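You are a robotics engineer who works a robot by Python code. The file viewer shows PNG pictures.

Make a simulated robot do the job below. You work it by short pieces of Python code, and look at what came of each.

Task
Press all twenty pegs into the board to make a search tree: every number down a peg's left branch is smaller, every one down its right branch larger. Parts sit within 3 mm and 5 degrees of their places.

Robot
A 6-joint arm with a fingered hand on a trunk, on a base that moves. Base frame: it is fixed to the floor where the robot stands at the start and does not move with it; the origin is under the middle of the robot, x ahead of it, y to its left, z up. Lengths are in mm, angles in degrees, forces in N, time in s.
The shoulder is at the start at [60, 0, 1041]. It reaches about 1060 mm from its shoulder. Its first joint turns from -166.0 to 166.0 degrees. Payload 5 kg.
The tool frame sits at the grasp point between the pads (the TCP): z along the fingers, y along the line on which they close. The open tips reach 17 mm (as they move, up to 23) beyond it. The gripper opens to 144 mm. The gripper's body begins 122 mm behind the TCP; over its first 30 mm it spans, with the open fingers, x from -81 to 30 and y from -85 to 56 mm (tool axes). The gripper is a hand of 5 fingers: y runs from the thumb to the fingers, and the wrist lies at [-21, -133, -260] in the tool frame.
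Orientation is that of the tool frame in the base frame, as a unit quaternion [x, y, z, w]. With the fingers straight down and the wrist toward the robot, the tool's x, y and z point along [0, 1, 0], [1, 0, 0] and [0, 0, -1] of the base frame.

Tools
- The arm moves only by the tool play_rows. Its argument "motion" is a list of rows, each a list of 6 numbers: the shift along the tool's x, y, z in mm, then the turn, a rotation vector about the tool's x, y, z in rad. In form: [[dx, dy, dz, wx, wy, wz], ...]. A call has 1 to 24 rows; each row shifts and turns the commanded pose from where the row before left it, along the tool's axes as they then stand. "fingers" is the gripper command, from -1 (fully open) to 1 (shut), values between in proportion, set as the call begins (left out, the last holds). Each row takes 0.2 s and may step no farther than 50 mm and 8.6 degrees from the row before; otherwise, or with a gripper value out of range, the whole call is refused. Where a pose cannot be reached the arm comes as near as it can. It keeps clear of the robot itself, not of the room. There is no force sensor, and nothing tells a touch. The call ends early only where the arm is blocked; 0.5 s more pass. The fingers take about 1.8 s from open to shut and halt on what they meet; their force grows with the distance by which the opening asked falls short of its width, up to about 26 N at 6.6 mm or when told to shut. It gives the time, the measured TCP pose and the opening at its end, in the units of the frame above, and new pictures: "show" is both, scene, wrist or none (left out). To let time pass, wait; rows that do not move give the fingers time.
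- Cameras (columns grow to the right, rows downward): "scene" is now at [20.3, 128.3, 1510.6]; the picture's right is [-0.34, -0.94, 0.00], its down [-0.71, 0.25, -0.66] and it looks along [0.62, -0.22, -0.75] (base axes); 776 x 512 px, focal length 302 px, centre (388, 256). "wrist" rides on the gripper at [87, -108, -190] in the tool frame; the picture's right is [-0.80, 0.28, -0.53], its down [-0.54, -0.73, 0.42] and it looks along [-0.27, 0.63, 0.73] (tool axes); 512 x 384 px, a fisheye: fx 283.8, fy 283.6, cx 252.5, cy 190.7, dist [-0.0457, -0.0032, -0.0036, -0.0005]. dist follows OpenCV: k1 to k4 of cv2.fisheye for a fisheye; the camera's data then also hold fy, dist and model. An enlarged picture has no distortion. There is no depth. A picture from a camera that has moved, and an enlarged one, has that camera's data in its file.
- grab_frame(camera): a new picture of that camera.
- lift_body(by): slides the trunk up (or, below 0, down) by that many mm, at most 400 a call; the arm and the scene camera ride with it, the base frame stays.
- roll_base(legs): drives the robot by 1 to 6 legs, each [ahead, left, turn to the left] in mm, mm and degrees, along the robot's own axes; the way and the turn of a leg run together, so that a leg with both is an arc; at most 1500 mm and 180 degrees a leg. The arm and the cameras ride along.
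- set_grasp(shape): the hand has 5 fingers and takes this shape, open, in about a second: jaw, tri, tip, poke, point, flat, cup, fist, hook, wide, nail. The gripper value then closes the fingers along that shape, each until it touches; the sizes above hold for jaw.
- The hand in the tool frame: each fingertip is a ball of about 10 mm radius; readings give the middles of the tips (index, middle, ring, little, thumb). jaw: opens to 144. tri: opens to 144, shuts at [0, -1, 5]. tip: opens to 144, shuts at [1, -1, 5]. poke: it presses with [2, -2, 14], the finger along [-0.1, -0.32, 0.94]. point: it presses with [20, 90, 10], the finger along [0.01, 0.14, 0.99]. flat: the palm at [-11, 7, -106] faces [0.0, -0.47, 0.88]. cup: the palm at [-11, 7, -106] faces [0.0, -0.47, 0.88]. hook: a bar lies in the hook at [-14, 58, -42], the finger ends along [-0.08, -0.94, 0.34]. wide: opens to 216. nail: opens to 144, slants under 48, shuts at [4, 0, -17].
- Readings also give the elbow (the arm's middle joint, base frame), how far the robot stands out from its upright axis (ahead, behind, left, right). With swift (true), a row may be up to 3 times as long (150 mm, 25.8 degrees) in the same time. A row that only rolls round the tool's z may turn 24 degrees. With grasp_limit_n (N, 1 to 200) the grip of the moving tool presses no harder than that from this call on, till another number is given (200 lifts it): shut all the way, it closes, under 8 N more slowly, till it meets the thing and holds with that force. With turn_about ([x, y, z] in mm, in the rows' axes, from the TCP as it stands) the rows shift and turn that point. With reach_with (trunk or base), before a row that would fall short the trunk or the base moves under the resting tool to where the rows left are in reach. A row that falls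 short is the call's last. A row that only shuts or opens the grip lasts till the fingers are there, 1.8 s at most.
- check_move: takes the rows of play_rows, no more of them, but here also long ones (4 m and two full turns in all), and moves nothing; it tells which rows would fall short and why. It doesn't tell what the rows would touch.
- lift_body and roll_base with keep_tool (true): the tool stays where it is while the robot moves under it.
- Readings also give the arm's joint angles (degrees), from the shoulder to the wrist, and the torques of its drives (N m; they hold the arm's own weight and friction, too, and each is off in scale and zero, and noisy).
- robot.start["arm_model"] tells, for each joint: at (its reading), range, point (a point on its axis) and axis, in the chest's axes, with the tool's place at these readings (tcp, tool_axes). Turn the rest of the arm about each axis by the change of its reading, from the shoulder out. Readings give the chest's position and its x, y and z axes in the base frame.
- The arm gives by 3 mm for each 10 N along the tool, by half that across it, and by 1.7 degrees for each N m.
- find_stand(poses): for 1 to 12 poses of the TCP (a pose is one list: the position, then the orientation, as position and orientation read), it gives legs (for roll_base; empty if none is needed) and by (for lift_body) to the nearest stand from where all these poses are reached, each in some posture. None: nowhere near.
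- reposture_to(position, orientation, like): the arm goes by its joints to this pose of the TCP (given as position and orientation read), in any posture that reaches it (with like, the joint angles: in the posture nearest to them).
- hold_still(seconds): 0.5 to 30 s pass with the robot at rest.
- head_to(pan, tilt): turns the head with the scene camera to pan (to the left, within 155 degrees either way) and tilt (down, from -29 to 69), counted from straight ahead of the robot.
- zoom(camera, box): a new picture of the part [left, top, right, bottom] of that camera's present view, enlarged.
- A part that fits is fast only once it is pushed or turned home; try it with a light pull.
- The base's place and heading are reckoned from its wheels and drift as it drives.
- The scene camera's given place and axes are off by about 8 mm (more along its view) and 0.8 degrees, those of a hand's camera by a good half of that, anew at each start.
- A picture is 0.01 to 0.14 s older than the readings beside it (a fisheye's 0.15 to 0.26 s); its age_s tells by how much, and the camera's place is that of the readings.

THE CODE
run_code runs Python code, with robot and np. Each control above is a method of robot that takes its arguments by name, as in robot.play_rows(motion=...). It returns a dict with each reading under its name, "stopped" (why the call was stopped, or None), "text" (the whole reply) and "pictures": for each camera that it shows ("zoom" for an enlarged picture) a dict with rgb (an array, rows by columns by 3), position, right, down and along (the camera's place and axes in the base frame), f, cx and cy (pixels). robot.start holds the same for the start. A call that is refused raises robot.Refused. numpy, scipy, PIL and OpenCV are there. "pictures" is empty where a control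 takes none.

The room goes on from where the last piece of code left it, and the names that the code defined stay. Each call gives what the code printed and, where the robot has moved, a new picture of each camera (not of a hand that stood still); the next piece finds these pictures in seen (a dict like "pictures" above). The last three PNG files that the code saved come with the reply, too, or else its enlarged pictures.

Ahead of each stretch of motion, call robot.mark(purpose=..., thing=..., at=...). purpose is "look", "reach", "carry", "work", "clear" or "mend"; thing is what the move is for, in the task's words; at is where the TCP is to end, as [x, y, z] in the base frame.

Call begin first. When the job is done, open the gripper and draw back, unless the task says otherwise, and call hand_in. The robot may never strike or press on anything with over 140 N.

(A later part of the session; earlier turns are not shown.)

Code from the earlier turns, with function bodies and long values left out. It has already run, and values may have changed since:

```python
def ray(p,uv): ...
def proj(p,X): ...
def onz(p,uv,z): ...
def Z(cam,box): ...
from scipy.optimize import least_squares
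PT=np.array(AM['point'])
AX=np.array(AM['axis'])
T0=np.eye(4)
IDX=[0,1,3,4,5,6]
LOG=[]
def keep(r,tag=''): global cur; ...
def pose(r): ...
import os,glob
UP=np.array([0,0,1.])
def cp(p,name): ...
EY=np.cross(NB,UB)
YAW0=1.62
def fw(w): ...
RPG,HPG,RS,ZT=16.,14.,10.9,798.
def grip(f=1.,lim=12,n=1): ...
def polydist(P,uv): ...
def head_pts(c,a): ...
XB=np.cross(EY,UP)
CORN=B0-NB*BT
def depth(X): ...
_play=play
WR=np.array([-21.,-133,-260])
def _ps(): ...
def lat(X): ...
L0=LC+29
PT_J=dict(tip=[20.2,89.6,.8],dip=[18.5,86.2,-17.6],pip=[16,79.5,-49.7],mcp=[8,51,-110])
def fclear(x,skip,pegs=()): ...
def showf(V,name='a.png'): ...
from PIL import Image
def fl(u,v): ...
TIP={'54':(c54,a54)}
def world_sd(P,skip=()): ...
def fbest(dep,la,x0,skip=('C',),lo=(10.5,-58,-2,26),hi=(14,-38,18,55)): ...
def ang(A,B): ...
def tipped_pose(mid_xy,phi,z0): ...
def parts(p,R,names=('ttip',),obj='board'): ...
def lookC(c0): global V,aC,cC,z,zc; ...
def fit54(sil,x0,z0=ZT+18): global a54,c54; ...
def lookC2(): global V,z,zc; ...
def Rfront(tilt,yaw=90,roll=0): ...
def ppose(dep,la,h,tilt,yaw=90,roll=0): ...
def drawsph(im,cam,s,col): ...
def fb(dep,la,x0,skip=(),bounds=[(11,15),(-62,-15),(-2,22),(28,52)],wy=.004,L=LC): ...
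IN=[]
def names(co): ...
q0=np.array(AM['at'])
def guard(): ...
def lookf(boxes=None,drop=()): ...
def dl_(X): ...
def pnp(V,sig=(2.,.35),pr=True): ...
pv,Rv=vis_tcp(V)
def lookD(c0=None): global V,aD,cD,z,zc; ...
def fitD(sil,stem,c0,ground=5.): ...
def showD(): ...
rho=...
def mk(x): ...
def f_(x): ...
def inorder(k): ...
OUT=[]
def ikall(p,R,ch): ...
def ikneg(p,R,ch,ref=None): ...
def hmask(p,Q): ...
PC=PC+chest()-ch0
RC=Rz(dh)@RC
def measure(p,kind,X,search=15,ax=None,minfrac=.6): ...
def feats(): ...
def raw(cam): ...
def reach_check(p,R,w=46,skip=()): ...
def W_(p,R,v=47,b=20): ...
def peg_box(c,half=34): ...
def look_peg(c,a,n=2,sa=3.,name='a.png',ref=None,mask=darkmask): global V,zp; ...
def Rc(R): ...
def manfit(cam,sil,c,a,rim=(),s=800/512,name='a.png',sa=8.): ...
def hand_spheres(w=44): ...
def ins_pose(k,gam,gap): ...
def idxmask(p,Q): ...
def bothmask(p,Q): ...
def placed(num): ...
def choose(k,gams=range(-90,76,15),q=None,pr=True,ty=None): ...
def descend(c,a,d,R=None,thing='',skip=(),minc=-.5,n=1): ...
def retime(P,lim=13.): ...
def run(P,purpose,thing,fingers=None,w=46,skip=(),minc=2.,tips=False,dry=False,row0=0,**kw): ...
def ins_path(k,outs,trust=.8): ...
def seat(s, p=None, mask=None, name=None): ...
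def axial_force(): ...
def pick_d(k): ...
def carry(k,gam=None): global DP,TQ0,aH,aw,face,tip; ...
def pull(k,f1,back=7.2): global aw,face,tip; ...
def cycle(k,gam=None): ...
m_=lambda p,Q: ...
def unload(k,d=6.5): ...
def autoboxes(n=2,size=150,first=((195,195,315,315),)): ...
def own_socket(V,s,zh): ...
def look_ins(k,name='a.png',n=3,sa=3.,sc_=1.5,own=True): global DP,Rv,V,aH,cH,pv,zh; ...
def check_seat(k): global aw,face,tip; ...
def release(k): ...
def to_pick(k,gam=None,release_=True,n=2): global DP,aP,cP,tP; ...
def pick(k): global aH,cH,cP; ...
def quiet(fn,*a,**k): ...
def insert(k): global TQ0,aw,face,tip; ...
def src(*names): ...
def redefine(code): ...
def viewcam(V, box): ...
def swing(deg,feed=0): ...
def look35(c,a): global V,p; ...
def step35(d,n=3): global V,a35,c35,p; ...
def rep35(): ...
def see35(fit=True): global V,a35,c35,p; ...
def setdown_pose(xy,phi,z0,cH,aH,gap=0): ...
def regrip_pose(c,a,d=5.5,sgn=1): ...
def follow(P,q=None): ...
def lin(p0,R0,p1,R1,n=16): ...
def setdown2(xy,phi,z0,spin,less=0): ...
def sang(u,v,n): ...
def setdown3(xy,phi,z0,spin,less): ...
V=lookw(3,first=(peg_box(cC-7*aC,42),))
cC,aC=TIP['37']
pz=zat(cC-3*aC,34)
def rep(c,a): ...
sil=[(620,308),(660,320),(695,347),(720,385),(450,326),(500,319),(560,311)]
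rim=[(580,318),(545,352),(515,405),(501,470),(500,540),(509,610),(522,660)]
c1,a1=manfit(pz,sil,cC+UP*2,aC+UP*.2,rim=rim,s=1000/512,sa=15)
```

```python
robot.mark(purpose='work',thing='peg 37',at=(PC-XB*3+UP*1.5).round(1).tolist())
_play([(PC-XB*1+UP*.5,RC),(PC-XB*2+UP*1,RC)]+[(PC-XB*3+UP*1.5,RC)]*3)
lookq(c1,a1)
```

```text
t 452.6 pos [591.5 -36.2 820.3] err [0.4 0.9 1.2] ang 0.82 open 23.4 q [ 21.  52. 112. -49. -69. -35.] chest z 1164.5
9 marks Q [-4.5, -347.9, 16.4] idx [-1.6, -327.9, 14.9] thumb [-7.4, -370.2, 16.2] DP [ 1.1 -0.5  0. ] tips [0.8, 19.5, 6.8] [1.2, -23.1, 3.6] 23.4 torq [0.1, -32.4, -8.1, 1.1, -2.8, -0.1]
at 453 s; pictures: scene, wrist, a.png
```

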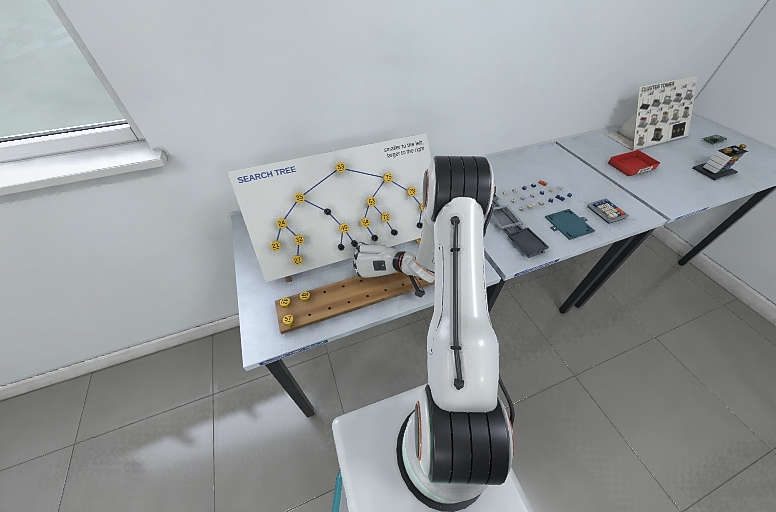

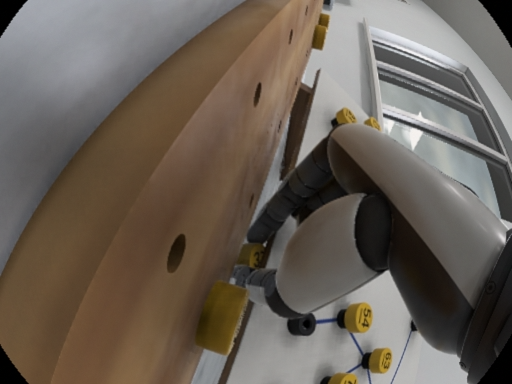

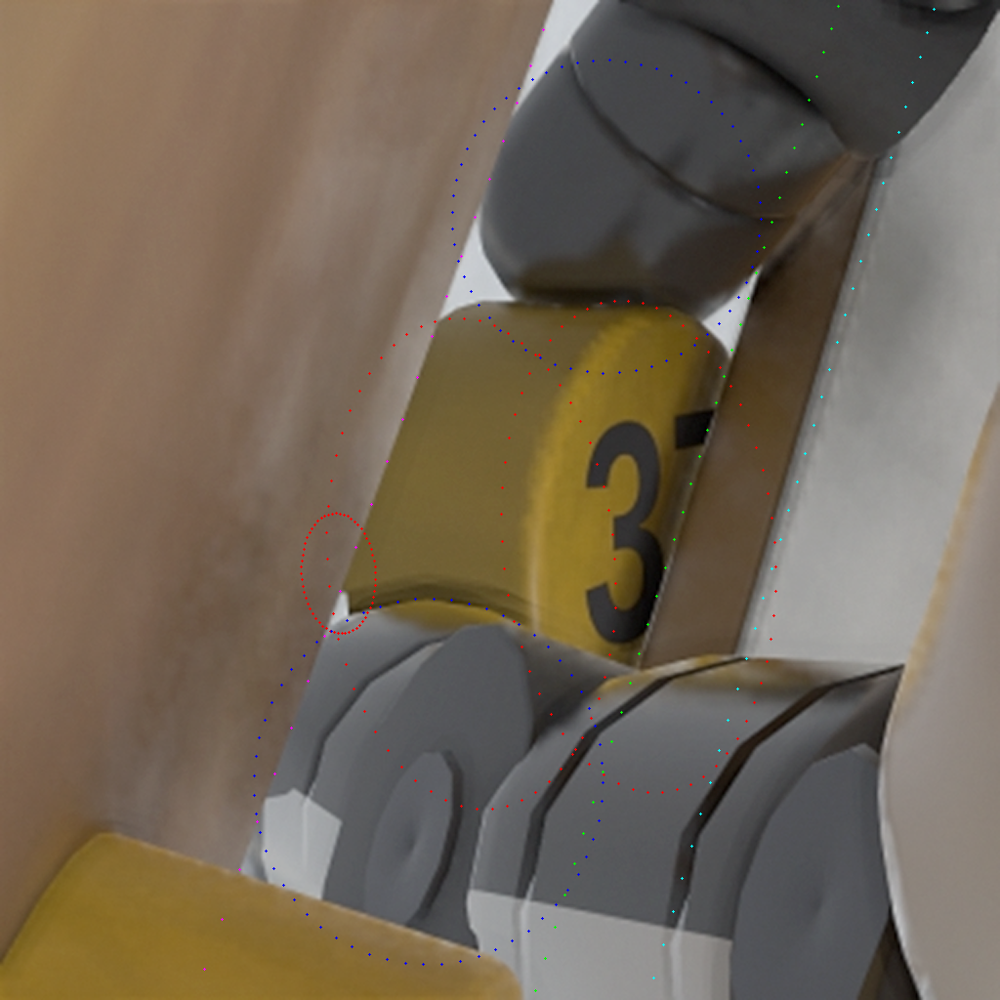

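```python
redefine('''
def mfit(cam,sil,rim,c,a,touch=True,s=1000/512):
    sil=np.array(sil,float).reshape(-1,2)/s;rim=np.array(rim,float).reshape(-1,2)/s;e1,e2,_=basis(a/np.linalg.norm(a))
    def mk(x):
        b=a+np.radians(x[3])*e1+np.radians(x[4])*e2;return c+x[:3],b/np.linalg.norm(b)
    def f(x):
        cc,b=mk(x);g_=(CORN+EY*lat(cc)-cc)@b-13*abs(b@EY)
        return np.r_[polydist(sil,proj(cam,head_pts(cc,b))),polydist(rim,proj(cam,circ(cc-.4*b,b,15.5)))*.5 if len(rim) else [],x[:3]/4,x[3:]/15,g_/.4 if touch else 0]
    r=least_squares(f,np.zeros(5));cc,b=mk(r.x);print(r.fun.round(1),'sd',np.sqrt(np.diag(np.linalg.inv(r.jac.T@r.jac))).round(1));rep(cc,b);ov(cam,cc,b,balls=True);return cc,b
''')
c1,a1=mfit(pz,[(445,318),(465,305),(490,301),(530,304),(580,306),(640,306),(670,309),(700,324),(722,348),(348,595)],[(620,322),(585,360),(555,415),(535,480),(530,540),(533,600)],c1,a1+UP*.15)
```

```text
[-0.9  0.9  1.3 -0.1 -0.9 -0.6 -0.   0.3 -0.7 -0.8  0.5  0.1  0.5  1.   0.3 -0.5  0.1 -0.1  0.3 -0.1  0.3  0.5] sd [0.6 0.3 0.1 0.6 0.6]
face [0.3, -349.0, 25.3] tilt fwd 30.5 side 0.9 tip [13.5, -349.5, 2.9] low corner 0.9 edge gap 0.4
  finger 0 below face 7.7 radial 22.4 back of axis -6.9
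  finger 4 below face 4.3 radial 23.9 back of axis -11.3
at 453 s; pictures: a.png
```

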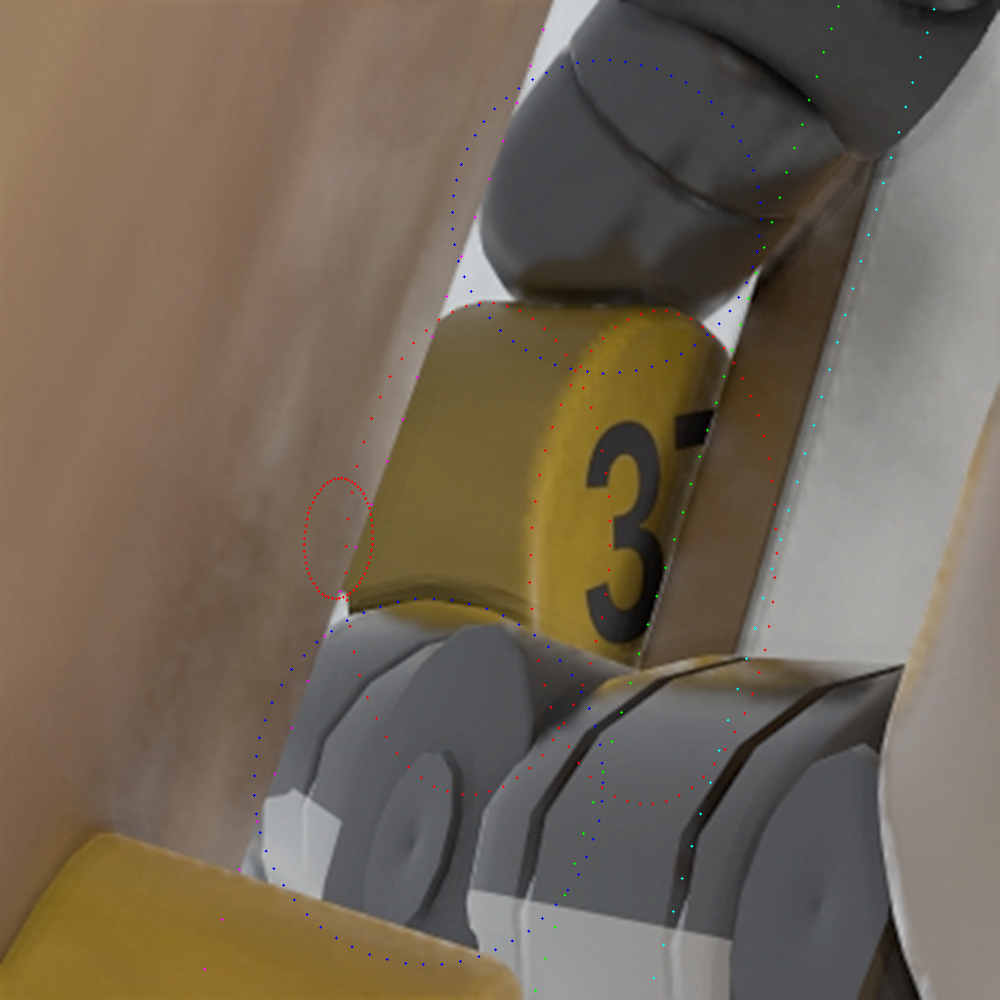

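```python
robot.mark(purpose='work',thing='peg 37',at=(PC-XB*2.6+UP*1.4).round(1).tolist())
_play([(PC-XB*.9+UP*.5,RC),(PC-XB*1.8+UP*1,RC)]+[(PC-XB*2.6+UP*1.4,RC)]*3)
lookq(c1,a1)
```

```text
t 454.1 pos [588.1 -35.9 822.5] err [-0.4  1.3  2. ] ang 0.71 open 9.2 q [ 21.  51. 112. -49. -69. -35.] chest z 1164.5
5 marks Q [-9.0, -347.7, 18.9] idx [-7.9, -336.4, 17.1] thumb [-10.8, -360.5, 18.8] DP [-0.8 -0.4  1.2] tips [1.7, 10.7, 5.9] [0.9, -13.5, 4.0] 9.2 torq [-0.4, -29.0, -7.5, 1.0, -2.1, 0.1]
at 455 s; pictures: scene, wrist, a.png
```

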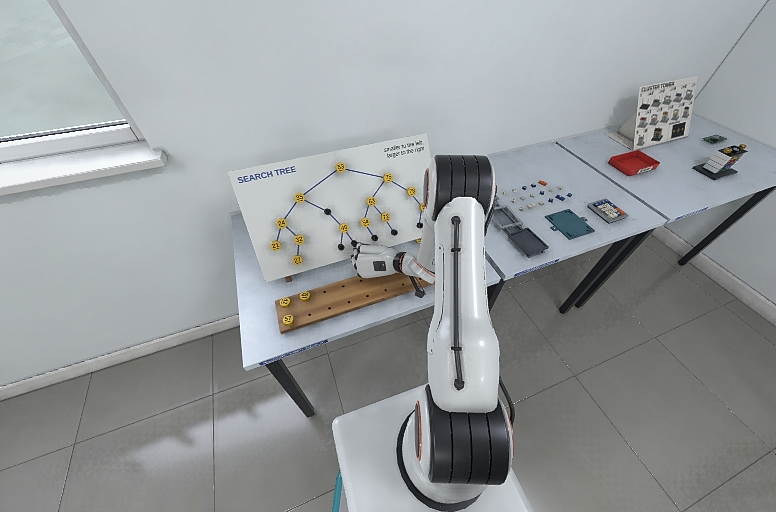

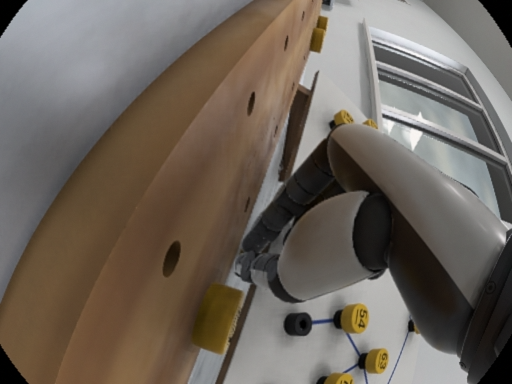

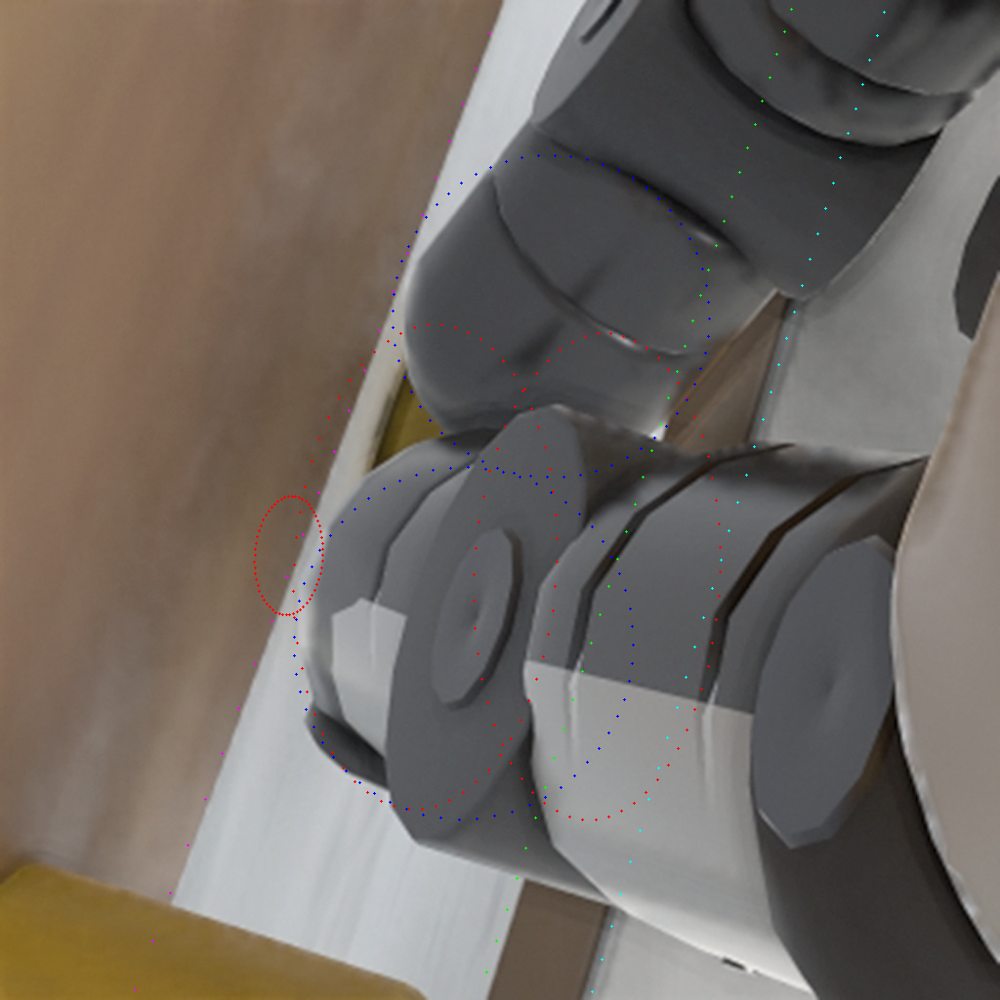

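```python
robot.mark(purpose='mend',thing='peg 37',at=(PC-XB*2-UP*3).round(1).tolist())
_play([(PC-XB*1-UP*1.5,RC)]+[(PC-XB*2-UP*3,RC)]*4,fw(48))
lookq(c1,a1,half=40)
```

```text
t 455.8 pos [585.3 -35.1 818.8] err [-1.2  2.2  1.3] ang 0.71 open 49.5 q [ 21.  52. 112. -48. -69. -36.] chest z 1164.5
8 marks Q [-11.4, -348.0, 16.2] idx [-8.7, -314.0, 16.4] thumb [-13.6, -382.4, 17.0] DP [-1.2 -0.6  1.4] tips [-0.2, 33.4, 4.9] [-0.3, -35.2, 4.4] 49.5 torq [-0.6, -29.5, -7.0, 0.8, -2.2, 0.1]
at 456 s; pictures: scene, wrist, a.png
```

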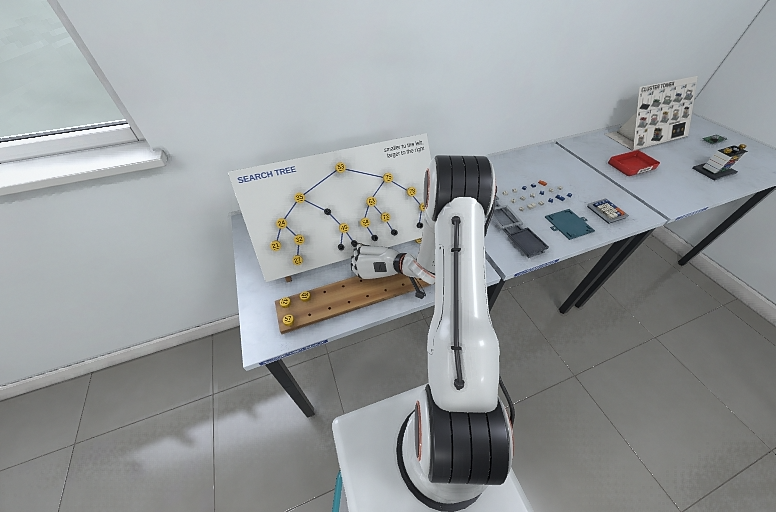

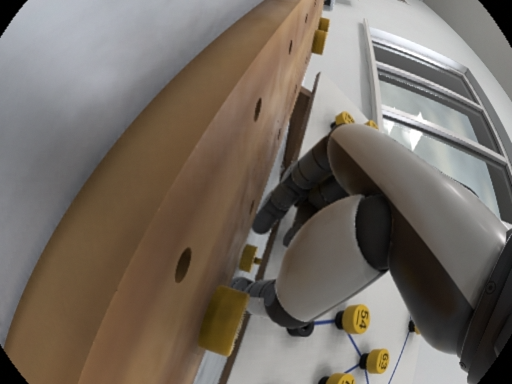

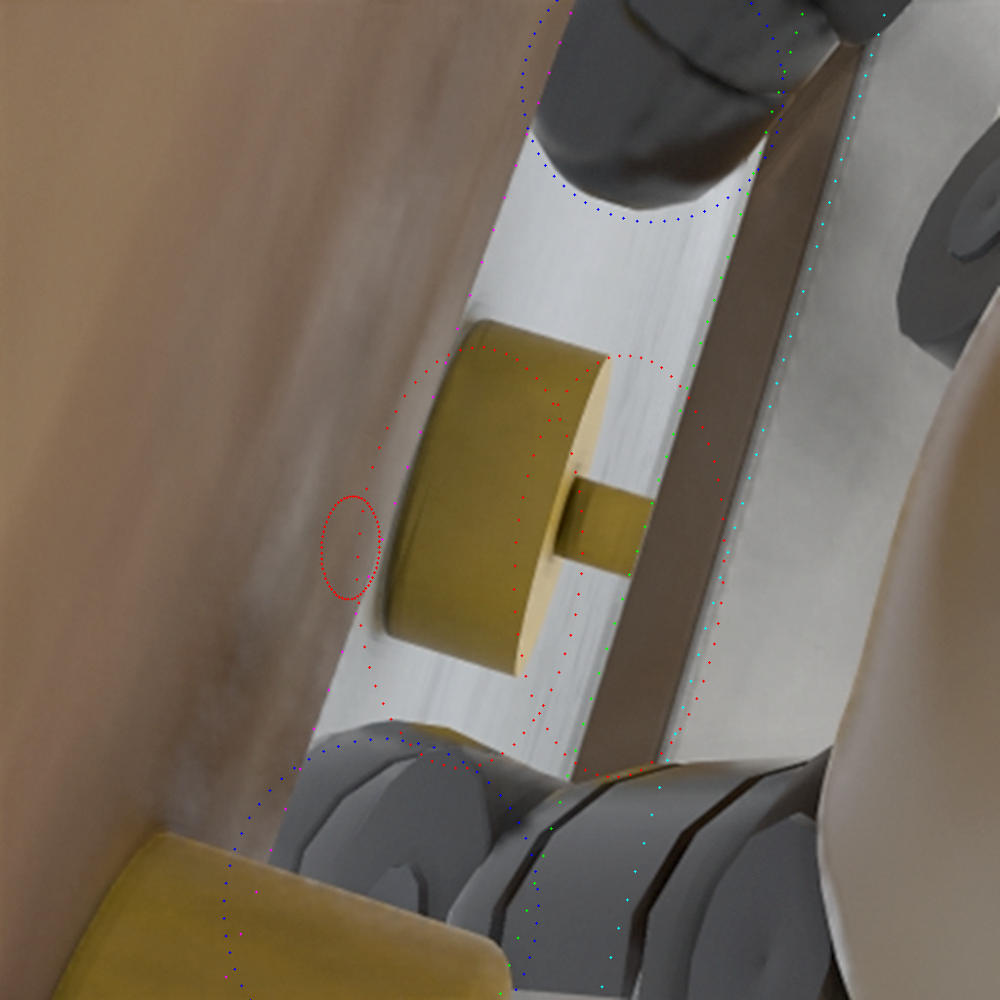

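```python
c0_=CORN+XB*55+EY*-322;c0_[2]=ZT
pz2=zat(c0_+UP*10,26)
sil=np.array([(485,320),(540,335),(607,354),(450,375),(420,455),(398,535),(386,605),(392,637),(450,655),(518,675),(545,590),(600,420)],float)/(1000/512)
def f(x):
    c=CORN+XB*x[0]+EY*x[1];c[2]=ZT+x[2];return np.r_[polydist(sil,proj(pz,head_pts(c,-UP))),x[2]/.15]
r=least_squares(f,[55,-322,0]);print(r.x,r.fun.round(1),np.sqrt(np.diag(np.linalg.inv(r.jac.T@r.jac))))
cC=CORN+XB*r.x[0]+EY*r.x[1];cC[2]=ZT;aC=-UP;TIP['37']=(cC,aC)
ov(pz2,cC,aC,size=1000)
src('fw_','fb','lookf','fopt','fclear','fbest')
print(PT_J,rho,L0,OUT,IN)
for i,(t_,r) in enumerate(LOG):
    if r.get('shape')=='point' and 'position' in r:
        p_,R_=pose(r);X=p_+R_@PT_J['tip'];f_=R_@(np.array(PT_J['tip'])-PT_J['pip']);f_/=np.linalg.norm(f_)
        print(i,r['time_s'],dlh(X),'yaw %.0f el %.0f'%(np.degrees(np.arctan2(f_[1],f_[0]))-YAW0,np.degrees(np.arcsin(-f_[2]))),np.array(r['joint angles'])[IDX].round(),np.round(r['chest position']),r['robot x, y, heading'])
```

```text
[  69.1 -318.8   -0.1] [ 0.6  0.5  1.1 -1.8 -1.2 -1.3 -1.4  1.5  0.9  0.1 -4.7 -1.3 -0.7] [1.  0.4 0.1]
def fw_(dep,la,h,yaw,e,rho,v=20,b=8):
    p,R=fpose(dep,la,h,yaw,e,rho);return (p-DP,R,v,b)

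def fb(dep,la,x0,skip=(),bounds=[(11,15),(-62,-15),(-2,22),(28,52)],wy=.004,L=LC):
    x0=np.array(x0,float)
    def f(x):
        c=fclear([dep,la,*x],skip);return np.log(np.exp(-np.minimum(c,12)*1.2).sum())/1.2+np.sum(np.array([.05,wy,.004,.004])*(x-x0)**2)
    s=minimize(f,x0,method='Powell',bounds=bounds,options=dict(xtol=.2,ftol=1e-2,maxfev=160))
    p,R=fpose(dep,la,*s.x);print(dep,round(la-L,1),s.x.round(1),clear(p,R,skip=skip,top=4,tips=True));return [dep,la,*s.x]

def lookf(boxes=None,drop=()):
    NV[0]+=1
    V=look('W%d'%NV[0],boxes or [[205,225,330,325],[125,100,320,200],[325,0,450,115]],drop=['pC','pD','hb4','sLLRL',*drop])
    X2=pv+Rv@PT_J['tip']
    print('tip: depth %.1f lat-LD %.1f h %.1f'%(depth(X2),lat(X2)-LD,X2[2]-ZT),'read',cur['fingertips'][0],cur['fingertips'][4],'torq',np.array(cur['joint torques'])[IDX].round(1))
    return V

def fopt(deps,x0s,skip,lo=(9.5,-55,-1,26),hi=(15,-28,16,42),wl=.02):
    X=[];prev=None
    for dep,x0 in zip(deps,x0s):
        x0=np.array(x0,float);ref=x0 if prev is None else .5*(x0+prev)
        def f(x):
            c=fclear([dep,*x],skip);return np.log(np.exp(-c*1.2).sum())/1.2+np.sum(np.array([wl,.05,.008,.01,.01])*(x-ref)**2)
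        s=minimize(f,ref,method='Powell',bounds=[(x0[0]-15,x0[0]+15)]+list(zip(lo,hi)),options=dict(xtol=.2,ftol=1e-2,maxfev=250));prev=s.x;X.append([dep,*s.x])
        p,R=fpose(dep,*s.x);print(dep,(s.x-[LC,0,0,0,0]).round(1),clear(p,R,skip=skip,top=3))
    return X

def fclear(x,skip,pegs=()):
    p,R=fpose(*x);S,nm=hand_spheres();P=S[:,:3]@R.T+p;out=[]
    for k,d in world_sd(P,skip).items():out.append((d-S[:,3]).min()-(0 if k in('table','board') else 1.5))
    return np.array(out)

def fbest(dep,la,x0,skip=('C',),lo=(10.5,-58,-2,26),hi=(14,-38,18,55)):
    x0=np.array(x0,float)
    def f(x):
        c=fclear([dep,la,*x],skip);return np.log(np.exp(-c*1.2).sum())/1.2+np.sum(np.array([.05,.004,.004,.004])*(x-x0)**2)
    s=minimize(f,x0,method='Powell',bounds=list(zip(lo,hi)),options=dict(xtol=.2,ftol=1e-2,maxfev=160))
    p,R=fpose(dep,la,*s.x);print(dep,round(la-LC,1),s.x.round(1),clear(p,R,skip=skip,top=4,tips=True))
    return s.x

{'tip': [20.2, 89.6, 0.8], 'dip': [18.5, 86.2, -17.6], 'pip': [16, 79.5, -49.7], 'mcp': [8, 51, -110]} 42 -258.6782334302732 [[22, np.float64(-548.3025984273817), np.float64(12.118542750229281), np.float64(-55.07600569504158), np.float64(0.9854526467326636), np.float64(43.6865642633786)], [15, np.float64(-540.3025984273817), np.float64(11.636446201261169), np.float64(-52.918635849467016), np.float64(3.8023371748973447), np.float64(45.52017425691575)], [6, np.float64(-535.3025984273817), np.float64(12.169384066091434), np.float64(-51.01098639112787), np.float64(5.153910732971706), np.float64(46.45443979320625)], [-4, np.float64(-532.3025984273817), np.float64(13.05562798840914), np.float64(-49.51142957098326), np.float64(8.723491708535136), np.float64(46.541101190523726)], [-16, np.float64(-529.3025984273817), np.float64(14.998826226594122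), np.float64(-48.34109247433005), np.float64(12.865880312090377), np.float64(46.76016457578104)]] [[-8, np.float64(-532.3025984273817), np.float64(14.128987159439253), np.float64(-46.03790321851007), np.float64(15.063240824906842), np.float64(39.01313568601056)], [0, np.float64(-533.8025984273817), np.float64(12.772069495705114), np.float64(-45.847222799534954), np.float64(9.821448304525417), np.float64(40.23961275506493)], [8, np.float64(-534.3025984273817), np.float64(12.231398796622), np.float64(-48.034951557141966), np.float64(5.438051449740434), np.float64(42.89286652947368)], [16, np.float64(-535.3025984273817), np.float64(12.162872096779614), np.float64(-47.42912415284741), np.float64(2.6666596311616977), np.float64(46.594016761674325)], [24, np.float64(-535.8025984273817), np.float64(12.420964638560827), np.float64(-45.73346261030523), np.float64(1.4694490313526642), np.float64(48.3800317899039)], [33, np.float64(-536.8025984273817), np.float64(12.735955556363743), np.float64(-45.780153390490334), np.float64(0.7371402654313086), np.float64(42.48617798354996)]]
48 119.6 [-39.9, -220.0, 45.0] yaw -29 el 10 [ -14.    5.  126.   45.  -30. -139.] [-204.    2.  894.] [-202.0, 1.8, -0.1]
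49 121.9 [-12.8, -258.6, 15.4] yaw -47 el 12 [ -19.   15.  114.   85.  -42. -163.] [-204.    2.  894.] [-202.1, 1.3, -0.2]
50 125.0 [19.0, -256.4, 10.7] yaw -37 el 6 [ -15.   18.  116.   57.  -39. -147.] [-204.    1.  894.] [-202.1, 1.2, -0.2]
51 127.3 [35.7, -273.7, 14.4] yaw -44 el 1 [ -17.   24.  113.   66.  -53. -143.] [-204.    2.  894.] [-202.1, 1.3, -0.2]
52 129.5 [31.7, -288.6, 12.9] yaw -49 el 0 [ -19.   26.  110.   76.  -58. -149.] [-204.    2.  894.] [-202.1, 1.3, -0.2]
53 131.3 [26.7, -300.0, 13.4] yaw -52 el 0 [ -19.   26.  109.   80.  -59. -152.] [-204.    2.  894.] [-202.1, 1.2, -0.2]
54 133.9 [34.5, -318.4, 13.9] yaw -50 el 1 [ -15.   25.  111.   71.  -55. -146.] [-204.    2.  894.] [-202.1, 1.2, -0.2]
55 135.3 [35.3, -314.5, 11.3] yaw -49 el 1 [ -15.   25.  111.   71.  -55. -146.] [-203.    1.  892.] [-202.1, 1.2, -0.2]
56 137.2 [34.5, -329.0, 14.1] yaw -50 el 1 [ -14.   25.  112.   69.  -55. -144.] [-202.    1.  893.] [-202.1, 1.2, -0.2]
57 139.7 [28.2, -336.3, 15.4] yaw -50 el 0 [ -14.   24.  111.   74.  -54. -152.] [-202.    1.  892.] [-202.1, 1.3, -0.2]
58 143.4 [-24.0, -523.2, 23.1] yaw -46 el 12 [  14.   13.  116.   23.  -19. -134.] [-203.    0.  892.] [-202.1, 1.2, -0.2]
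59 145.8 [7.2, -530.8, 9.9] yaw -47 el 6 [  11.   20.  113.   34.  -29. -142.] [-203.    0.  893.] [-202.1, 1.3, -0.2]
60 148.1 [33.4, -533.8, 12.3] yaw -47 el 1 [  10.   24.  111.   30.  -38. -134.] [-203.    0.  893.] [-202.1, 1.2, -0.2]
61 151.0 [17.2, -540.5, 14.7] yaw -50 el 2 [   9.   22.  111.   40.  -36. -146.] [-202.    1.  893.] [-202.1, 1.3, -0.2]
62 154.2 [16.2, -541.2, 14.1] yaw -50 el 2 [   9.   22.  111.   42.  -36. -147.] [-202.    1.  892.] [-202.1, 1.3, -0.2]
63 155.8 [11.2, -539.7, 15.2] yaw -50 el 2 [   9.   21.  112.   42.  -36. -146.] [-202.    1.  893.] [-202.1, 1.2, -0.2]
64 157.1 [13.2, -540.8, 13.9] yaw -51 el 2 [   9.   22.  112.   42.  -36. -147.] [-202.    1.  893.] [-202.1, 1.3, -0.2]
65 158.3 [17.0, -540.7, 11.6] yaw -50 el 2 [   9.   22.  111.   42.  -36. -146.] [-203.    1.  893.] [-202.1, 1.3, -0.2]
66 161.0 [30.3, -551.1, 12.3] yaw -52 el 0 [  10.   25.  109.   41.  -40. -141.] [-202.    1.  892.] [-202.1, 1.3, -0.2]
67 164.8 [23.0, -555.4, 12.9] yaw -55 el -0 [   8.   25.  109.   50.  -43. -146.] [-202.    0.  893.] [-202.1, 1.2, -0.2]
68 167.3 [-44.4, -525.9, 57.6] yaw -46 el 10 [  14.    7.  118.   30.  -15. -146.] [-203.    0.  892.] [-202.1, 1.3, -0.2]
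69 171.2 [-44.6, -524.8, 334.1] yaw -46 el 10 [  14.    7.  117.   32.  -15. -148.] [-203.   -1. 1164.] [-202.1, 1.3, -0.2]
at 456 s; pictures: a.png
```

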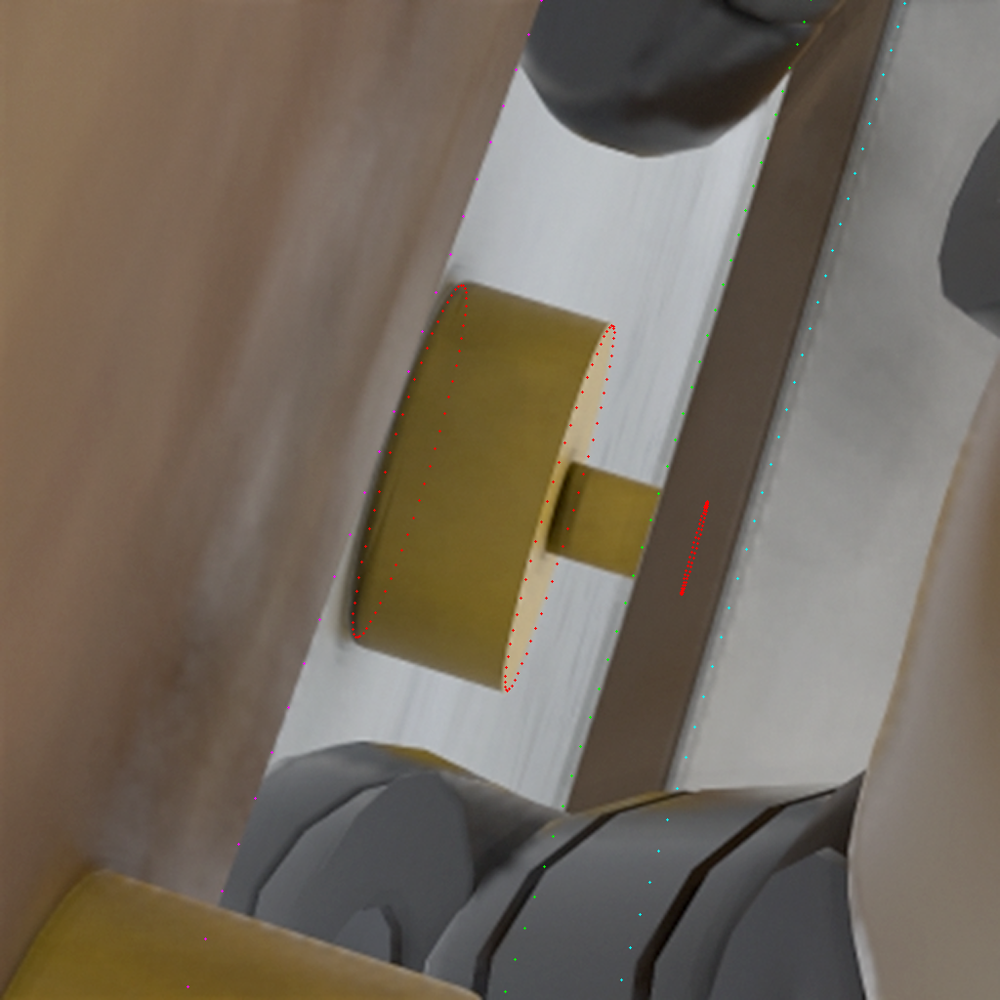

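```python
sc=robot.grab_frame(camera='scene')['pictures']['scene']
Image.fromarray(sc['rgb']).resize((1552,1024),Image.BICUBIC).save('a.png')
pg=cp(Z('wrist',[240,60,370,190]),V['name']);ov(pg,name='b.png')
print(PT.round(1),AX.round(2),q0,T0.round(1),WR)
print(cur['text'])
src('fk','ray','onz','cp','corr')
```

```text
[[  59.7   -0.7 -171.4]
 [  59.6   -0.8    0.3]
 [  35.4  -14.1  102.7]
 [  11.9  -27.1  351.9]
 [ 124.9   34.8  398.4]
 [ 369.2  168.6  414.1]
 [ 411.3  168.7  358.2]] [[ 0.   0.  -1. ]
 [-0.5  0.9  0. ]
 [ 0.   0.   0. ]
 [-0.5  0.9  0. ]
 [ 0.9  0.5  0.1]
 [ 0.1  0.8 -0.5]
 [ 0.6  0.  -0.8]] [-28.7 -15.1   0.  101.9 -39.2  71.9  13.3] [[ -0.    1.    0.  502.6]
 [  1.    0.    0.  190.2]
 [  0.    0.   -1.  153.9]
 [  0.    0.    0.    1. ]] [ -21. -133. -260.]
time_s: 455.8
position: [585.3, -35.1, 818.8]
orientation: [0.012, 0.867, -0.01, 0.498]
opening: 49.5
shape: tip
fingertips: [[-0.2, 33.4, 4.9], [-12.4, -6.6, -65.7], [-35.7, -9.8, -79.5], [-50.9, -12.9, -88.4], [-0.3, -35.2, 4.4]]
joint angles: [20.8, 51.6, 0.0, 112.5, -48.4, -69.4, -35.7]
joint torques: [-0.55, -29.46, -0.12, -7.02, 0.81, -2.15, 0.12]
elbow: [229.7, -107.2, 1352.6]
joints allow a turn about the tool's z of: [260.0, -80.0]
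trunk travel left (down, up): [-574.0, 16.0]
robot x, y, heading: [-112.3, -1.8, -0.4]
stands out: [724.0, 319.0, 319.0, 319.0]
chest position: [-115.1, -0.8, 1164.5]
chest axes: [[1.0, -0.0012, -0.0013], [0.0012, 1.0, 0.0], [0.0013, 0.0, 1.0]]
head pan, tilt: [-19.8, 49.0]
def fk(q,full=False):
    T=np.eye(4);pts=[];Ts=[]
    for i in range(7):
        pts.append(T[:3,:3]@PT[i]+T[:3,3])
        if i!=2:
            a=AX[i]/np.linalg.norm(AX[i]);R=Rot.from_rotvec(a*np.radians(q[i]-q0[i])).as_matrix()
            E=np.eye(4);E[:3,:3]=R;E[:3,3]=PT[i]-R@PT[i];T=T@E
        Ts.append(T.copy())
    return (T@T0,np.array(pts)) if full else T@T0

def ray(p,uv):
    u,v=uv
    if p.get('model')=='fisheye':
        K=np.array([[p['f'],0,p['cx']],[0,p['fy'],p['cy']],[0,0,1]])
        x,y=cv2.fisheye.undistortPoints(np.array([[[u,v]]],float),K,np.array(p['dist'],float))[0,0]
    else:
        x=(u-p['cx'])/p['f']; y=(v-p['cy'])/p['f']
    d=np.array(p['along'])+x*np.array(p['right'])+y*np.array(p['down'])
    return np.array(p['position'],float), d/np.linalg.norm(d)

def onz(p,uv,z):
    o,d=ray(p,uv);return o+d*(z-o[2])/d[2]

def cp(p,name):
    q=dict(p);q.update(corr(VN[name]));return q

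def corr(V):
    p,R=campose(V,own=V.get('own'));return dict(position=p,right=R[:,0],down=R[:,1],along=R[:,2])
at 456 s; pictures: a.png, b.png
```

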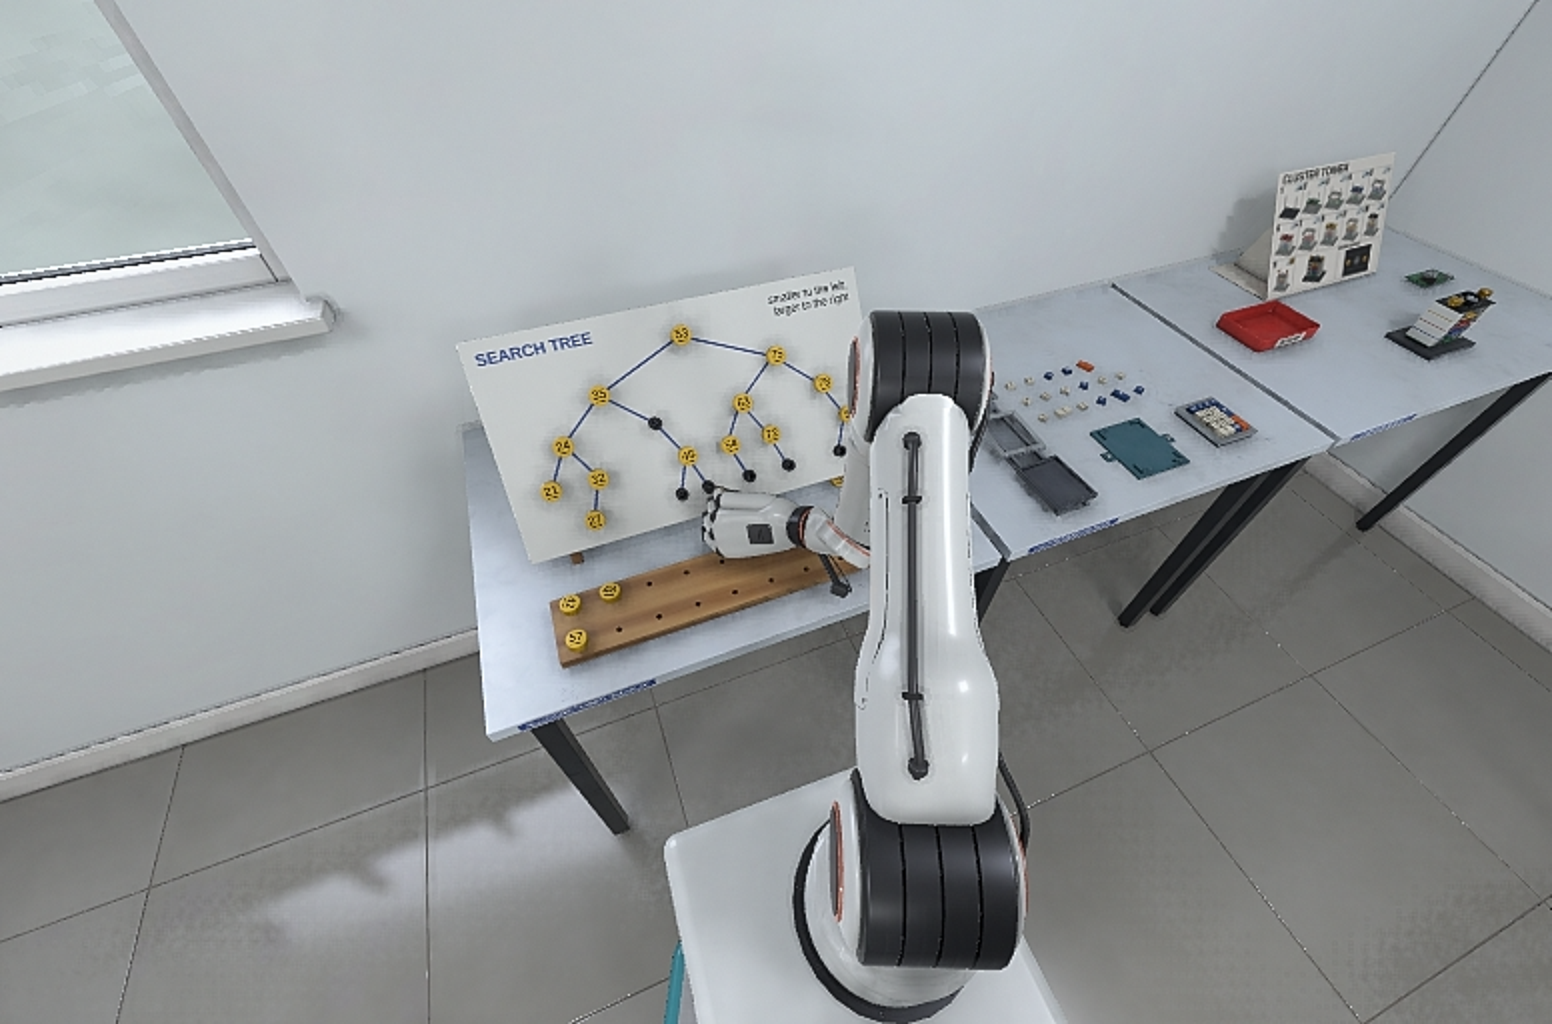

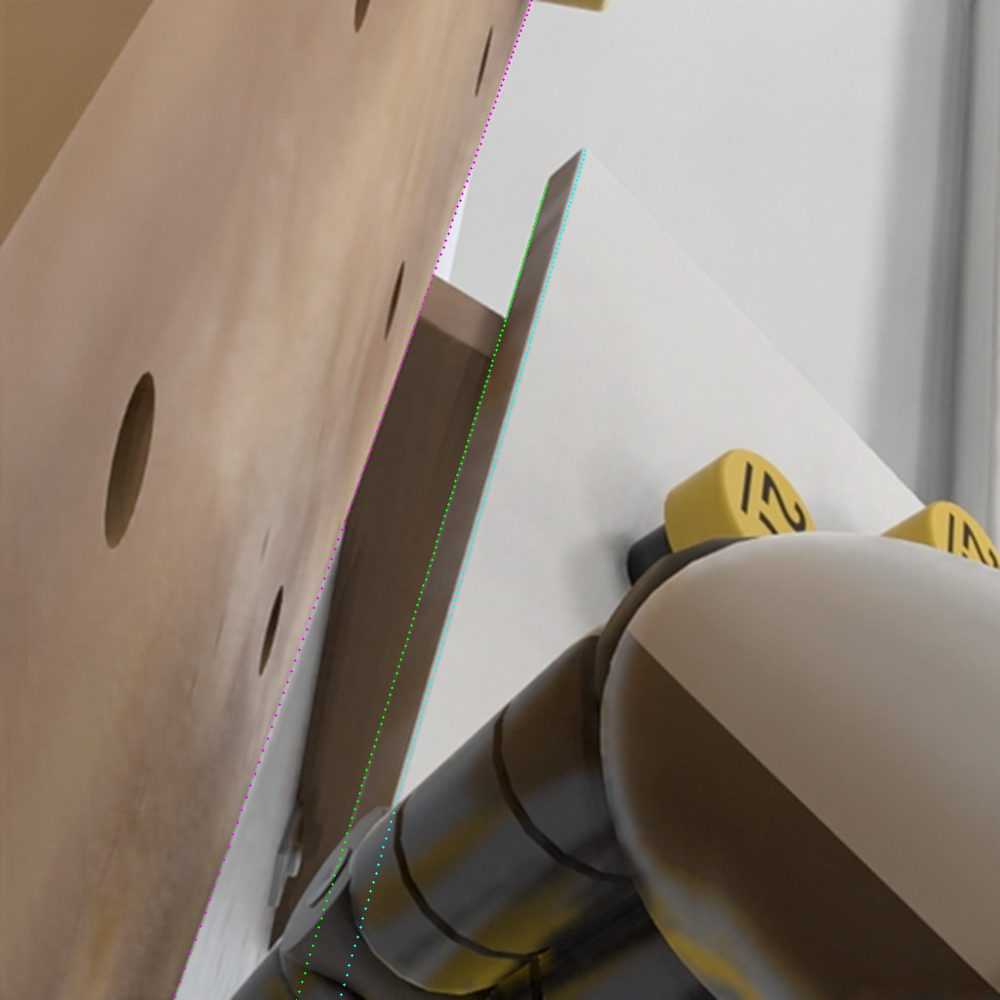

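```python
def onlat(p,uv,la):
    o,d=ray(p,uv);return o+d*(la-lat(o))/(d@EY)
s_=1000/512
for uv in((420,315),(340,540),(300,820),(270,905),(268,945),(493,358)):print(uv,dlh(onlat(pg,np.array(uv)/s_,-76)))
print('scene: table corners')
for n_,uv,z_ in(('front left',(487,736),ZT),('back left',(460,428),ZT),('back seam2',(1113,287),ZT),('front right',(1003,560),ZT),('floor wall a',(0,802),0),('floor wall b',(478,652),0),('leg foot',(620,832),0)):
    X=onz(sc,np.array(uv)/2,z_);print(n_,X.round(),dlh(X))
def ond(p,uv,dd):
    o,d=ray(p,uv);return o+d*(dd-depth(o))/(d@XB)
for dd in(430,460):
  for uv in((325,297),(333,322),(300,297)):print('sill at wall',dd,uv,dlh(ond(sc,np.array(uv)/2,dd)))
print(sc['position'])
for uv in((668,840),(665,850),(860,770)):print('chest plate',onz(sc,np.array(uv)/2,1164-171-20).round())
print(np.linalg.norm(PT[3]-PT[1]),np.linalg.norm(PT[5]-PT[3]),np.linalg.norm(PT[6]-PT[5]),np.linalg.norm(T0[:3,3]-PT[6]),T0[:3,:3].T@(PT[5]-T0[:3,3]),T0[:3,:3].T@(PT[6]-T0[:3,3]),T0[:3,:3].T@AX[6])
print(robot.start['text'][:3000])
```

```text
(420, 315) [-5.8, -76.0, 7.9]
(340, 540) [58.1, -76.0, -0.6]
(300, 820) [159.3, -76.0, 2.4]
(270, 905) [199.7, -76.0, -1.9]
(268, 945) [219.0, -76.0, -0.3]
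(493, 358) [0.7, -76.0, 25.4]
scene: table corners
front left [337. 396. 800.] [-248.6, 94.7, 0.0]
back left [1027.  420.  800.] [442.4, 95.2, 0.0]
back seam2 [ 1036. -1250.   800.] [393.5, -1573.9, 0.0]
front right [ 353. -448.  800.] [-261.2, -748.9, 0.0]
floor wall a [ 993. 1818.    0.] [455.6, 1494.2, -800.1]
floor wall b [1022.  668.    0.] [445.3, 343.1, -800.1]
leg foot [392. 357.   0.] [-194.5, 54.5, -800.1]
sill at wall 430 (325, 297) [430.0, 184.8, 319.9]
sill at wall 430 (333, 322) [430.0, 194.6, 276.5]
sill at wall 430 (300, 297) [430.0, 217.5, 326.7]
sill at wall 460 (325, 297) [460.0, 194.0, 306.1]
sill at wall 460 (333, 322) [460.0, 204.1, 261.5]
sill at wall 460 (300, 297) [460.0, 227.6, 313.1]
[ -93.9  126.5 1634.2]
chest plate [ 80. 177. 973.]
chest plate [ 72. 181. 973.]
chest plate [ 76. -30. 973.]
355.7942382894922 412.1051079518428 69.98021148867733 224.80309161575155 [ -21.3 -133.3 -260.3] [ -21.3  -91.2 -204.3] [-0.   0.6  0.8]
time_s: 0.0
position: [502.8, 191.7, 1193.1]
orientation: [0.707, 0.707, 0.0, 0.0]
opening: 143.8
shape: jaw
fingertips: [[9.3, 80.9, 4.8], [-16.0, 82.1, 5.9], [-39.2, 83.5, 0.5], [-61.7, 80.5, -26.1], [-0.3, -82.6, 2.8]]
joint angles: [-28.7, -15.1, 0.0, 101.9, -39.2, 71.9, 13.3]
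joint torques: [-0.05, -13.8, -0.27, -16.37, -1.16, -2.06, -0.04]
elbow: [11.6, -26.4, 1393.9]
trunk travel left (down, up): [-450.0, 140.0]
robot x, y, heading: [-0.1, -0.5, -0.1]
stands out: [611.0, 319.0, 319.0, 319.0]
chest position: [-0.1, 0.6, 1041.2]
chest axes: [[1.0, 0.0, -0.0003], [0.0, 1.0, -0.0007], [0.0003, 0.0007, 1.0]]
head pan, tilt: [-19.8, 49.0]
at 456 s; pictures: none, as the robot has not moved
```

```python
S,nm=hand_spheres(40)
import collections
for n_ in collections.OrderedDict.fromkeys(nm):
    m=np.array([x==n_ for x in nm]);print(n_,m.sum(),(S[m,:3]-S[m,3:]).min(0).round(),(S[m,:3]+S[m,3:]).max(0).round(),S[m,3].max().round())
fs=sorted(glob.glob('*scene*.png'));print(len(fs),fs[-40:]);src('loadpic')
print(seen['scene'].keys())
print(sorted(glob.glob('*'))[-12:])
```

```text
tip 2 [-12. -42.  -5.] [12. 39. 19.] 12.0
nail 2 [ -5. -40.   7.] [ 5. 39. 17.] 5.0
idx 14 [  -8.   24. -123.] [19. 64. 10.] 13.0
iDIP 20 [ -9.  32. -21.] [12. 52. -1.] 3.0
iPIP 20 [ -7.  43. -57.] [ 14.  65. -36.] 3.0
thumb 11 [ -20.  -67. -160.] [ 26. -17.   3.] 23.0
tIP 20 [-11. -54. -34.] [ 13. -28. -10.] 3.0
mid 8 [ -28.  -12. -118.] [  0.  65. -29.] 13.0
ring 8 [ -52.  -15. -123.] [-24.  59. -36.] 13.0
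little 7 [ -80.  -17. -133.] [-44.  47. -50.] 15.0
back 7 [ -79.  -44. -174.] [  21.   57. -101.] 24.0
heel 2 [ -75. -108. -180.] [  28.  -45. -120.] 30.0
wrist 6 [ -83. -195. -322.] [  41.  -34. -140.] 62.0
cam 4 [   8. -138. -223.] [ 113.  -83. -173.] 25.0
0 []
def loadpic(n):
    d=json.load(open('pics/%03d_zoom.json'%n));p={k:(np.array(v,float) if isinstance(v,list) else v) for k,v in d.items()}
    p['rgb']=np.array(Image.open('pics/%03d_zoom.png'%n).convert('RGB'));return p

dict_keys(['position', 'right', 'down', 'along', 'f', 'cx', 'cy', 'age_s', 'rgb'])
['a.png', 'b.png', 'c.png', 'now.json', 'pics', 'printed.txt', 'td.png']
at 456 s; pictures: none, as the robot has not moved
```

```python
fs=sorted(glob.glob('pics/*'));print(len(fs),[f for f in fs if 'zoom' not in f][-30:])
print(open('now.json').read()[:1500])
f_=[f for f in fs if 'scene' in f and f.endswith('json')];print(len(f_));print(open(f_[-1]).read())
```

```text
1716 ['pics/902_scene.json', 'pics/902_scene.png', 'pics/902_wrist.json', 'pics/902_wrist.png', 'pics/910_scene.json', 'pics/910_scene.png', 'pics/910_wrist.json', 'pics/910_wrist.png', 'pics/917_scene.json', 'pics/917_scene.png', 'pics/917_wrist.json', 'pics/917_wrist.png', 'pics/925_scene.json', 'pics/925_scene.png', 'pics/925_wrist.json', 'pics/925_wrist.png', 'pics/932_scene.json', 'pics/932_scene.png', 'pics/932_wrist.json', 'pics/932_wrist.png', 'pics/939_scene.json', 'pics/939_scene.png', 'pics/939_wrist.json', 'pics/939_wrist.png', 'pics/946_scene.json', 'pics/946_scene.png', 'pics/946_wrist.json', 'pics/946_wrist.png', 'pics/948_scene.json', 'pics/948_scene.png']
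{"scene": "pics/946_scene", "wrist": "pics/946_wrist"}
113
{"position": [-93.9, 126.5, 1634.2], "right": [-0.3394, -0.9406, 0.0004], "down": [-0.7103, 0.256, -0.6557], "along": [0.6166, -0.2228, -0.7551], "f": 302.1, "cx": 388.0, "cy": 256.0, "age_s": 0.048}
at 456 s; pictures: none, as the robot has not moved
```

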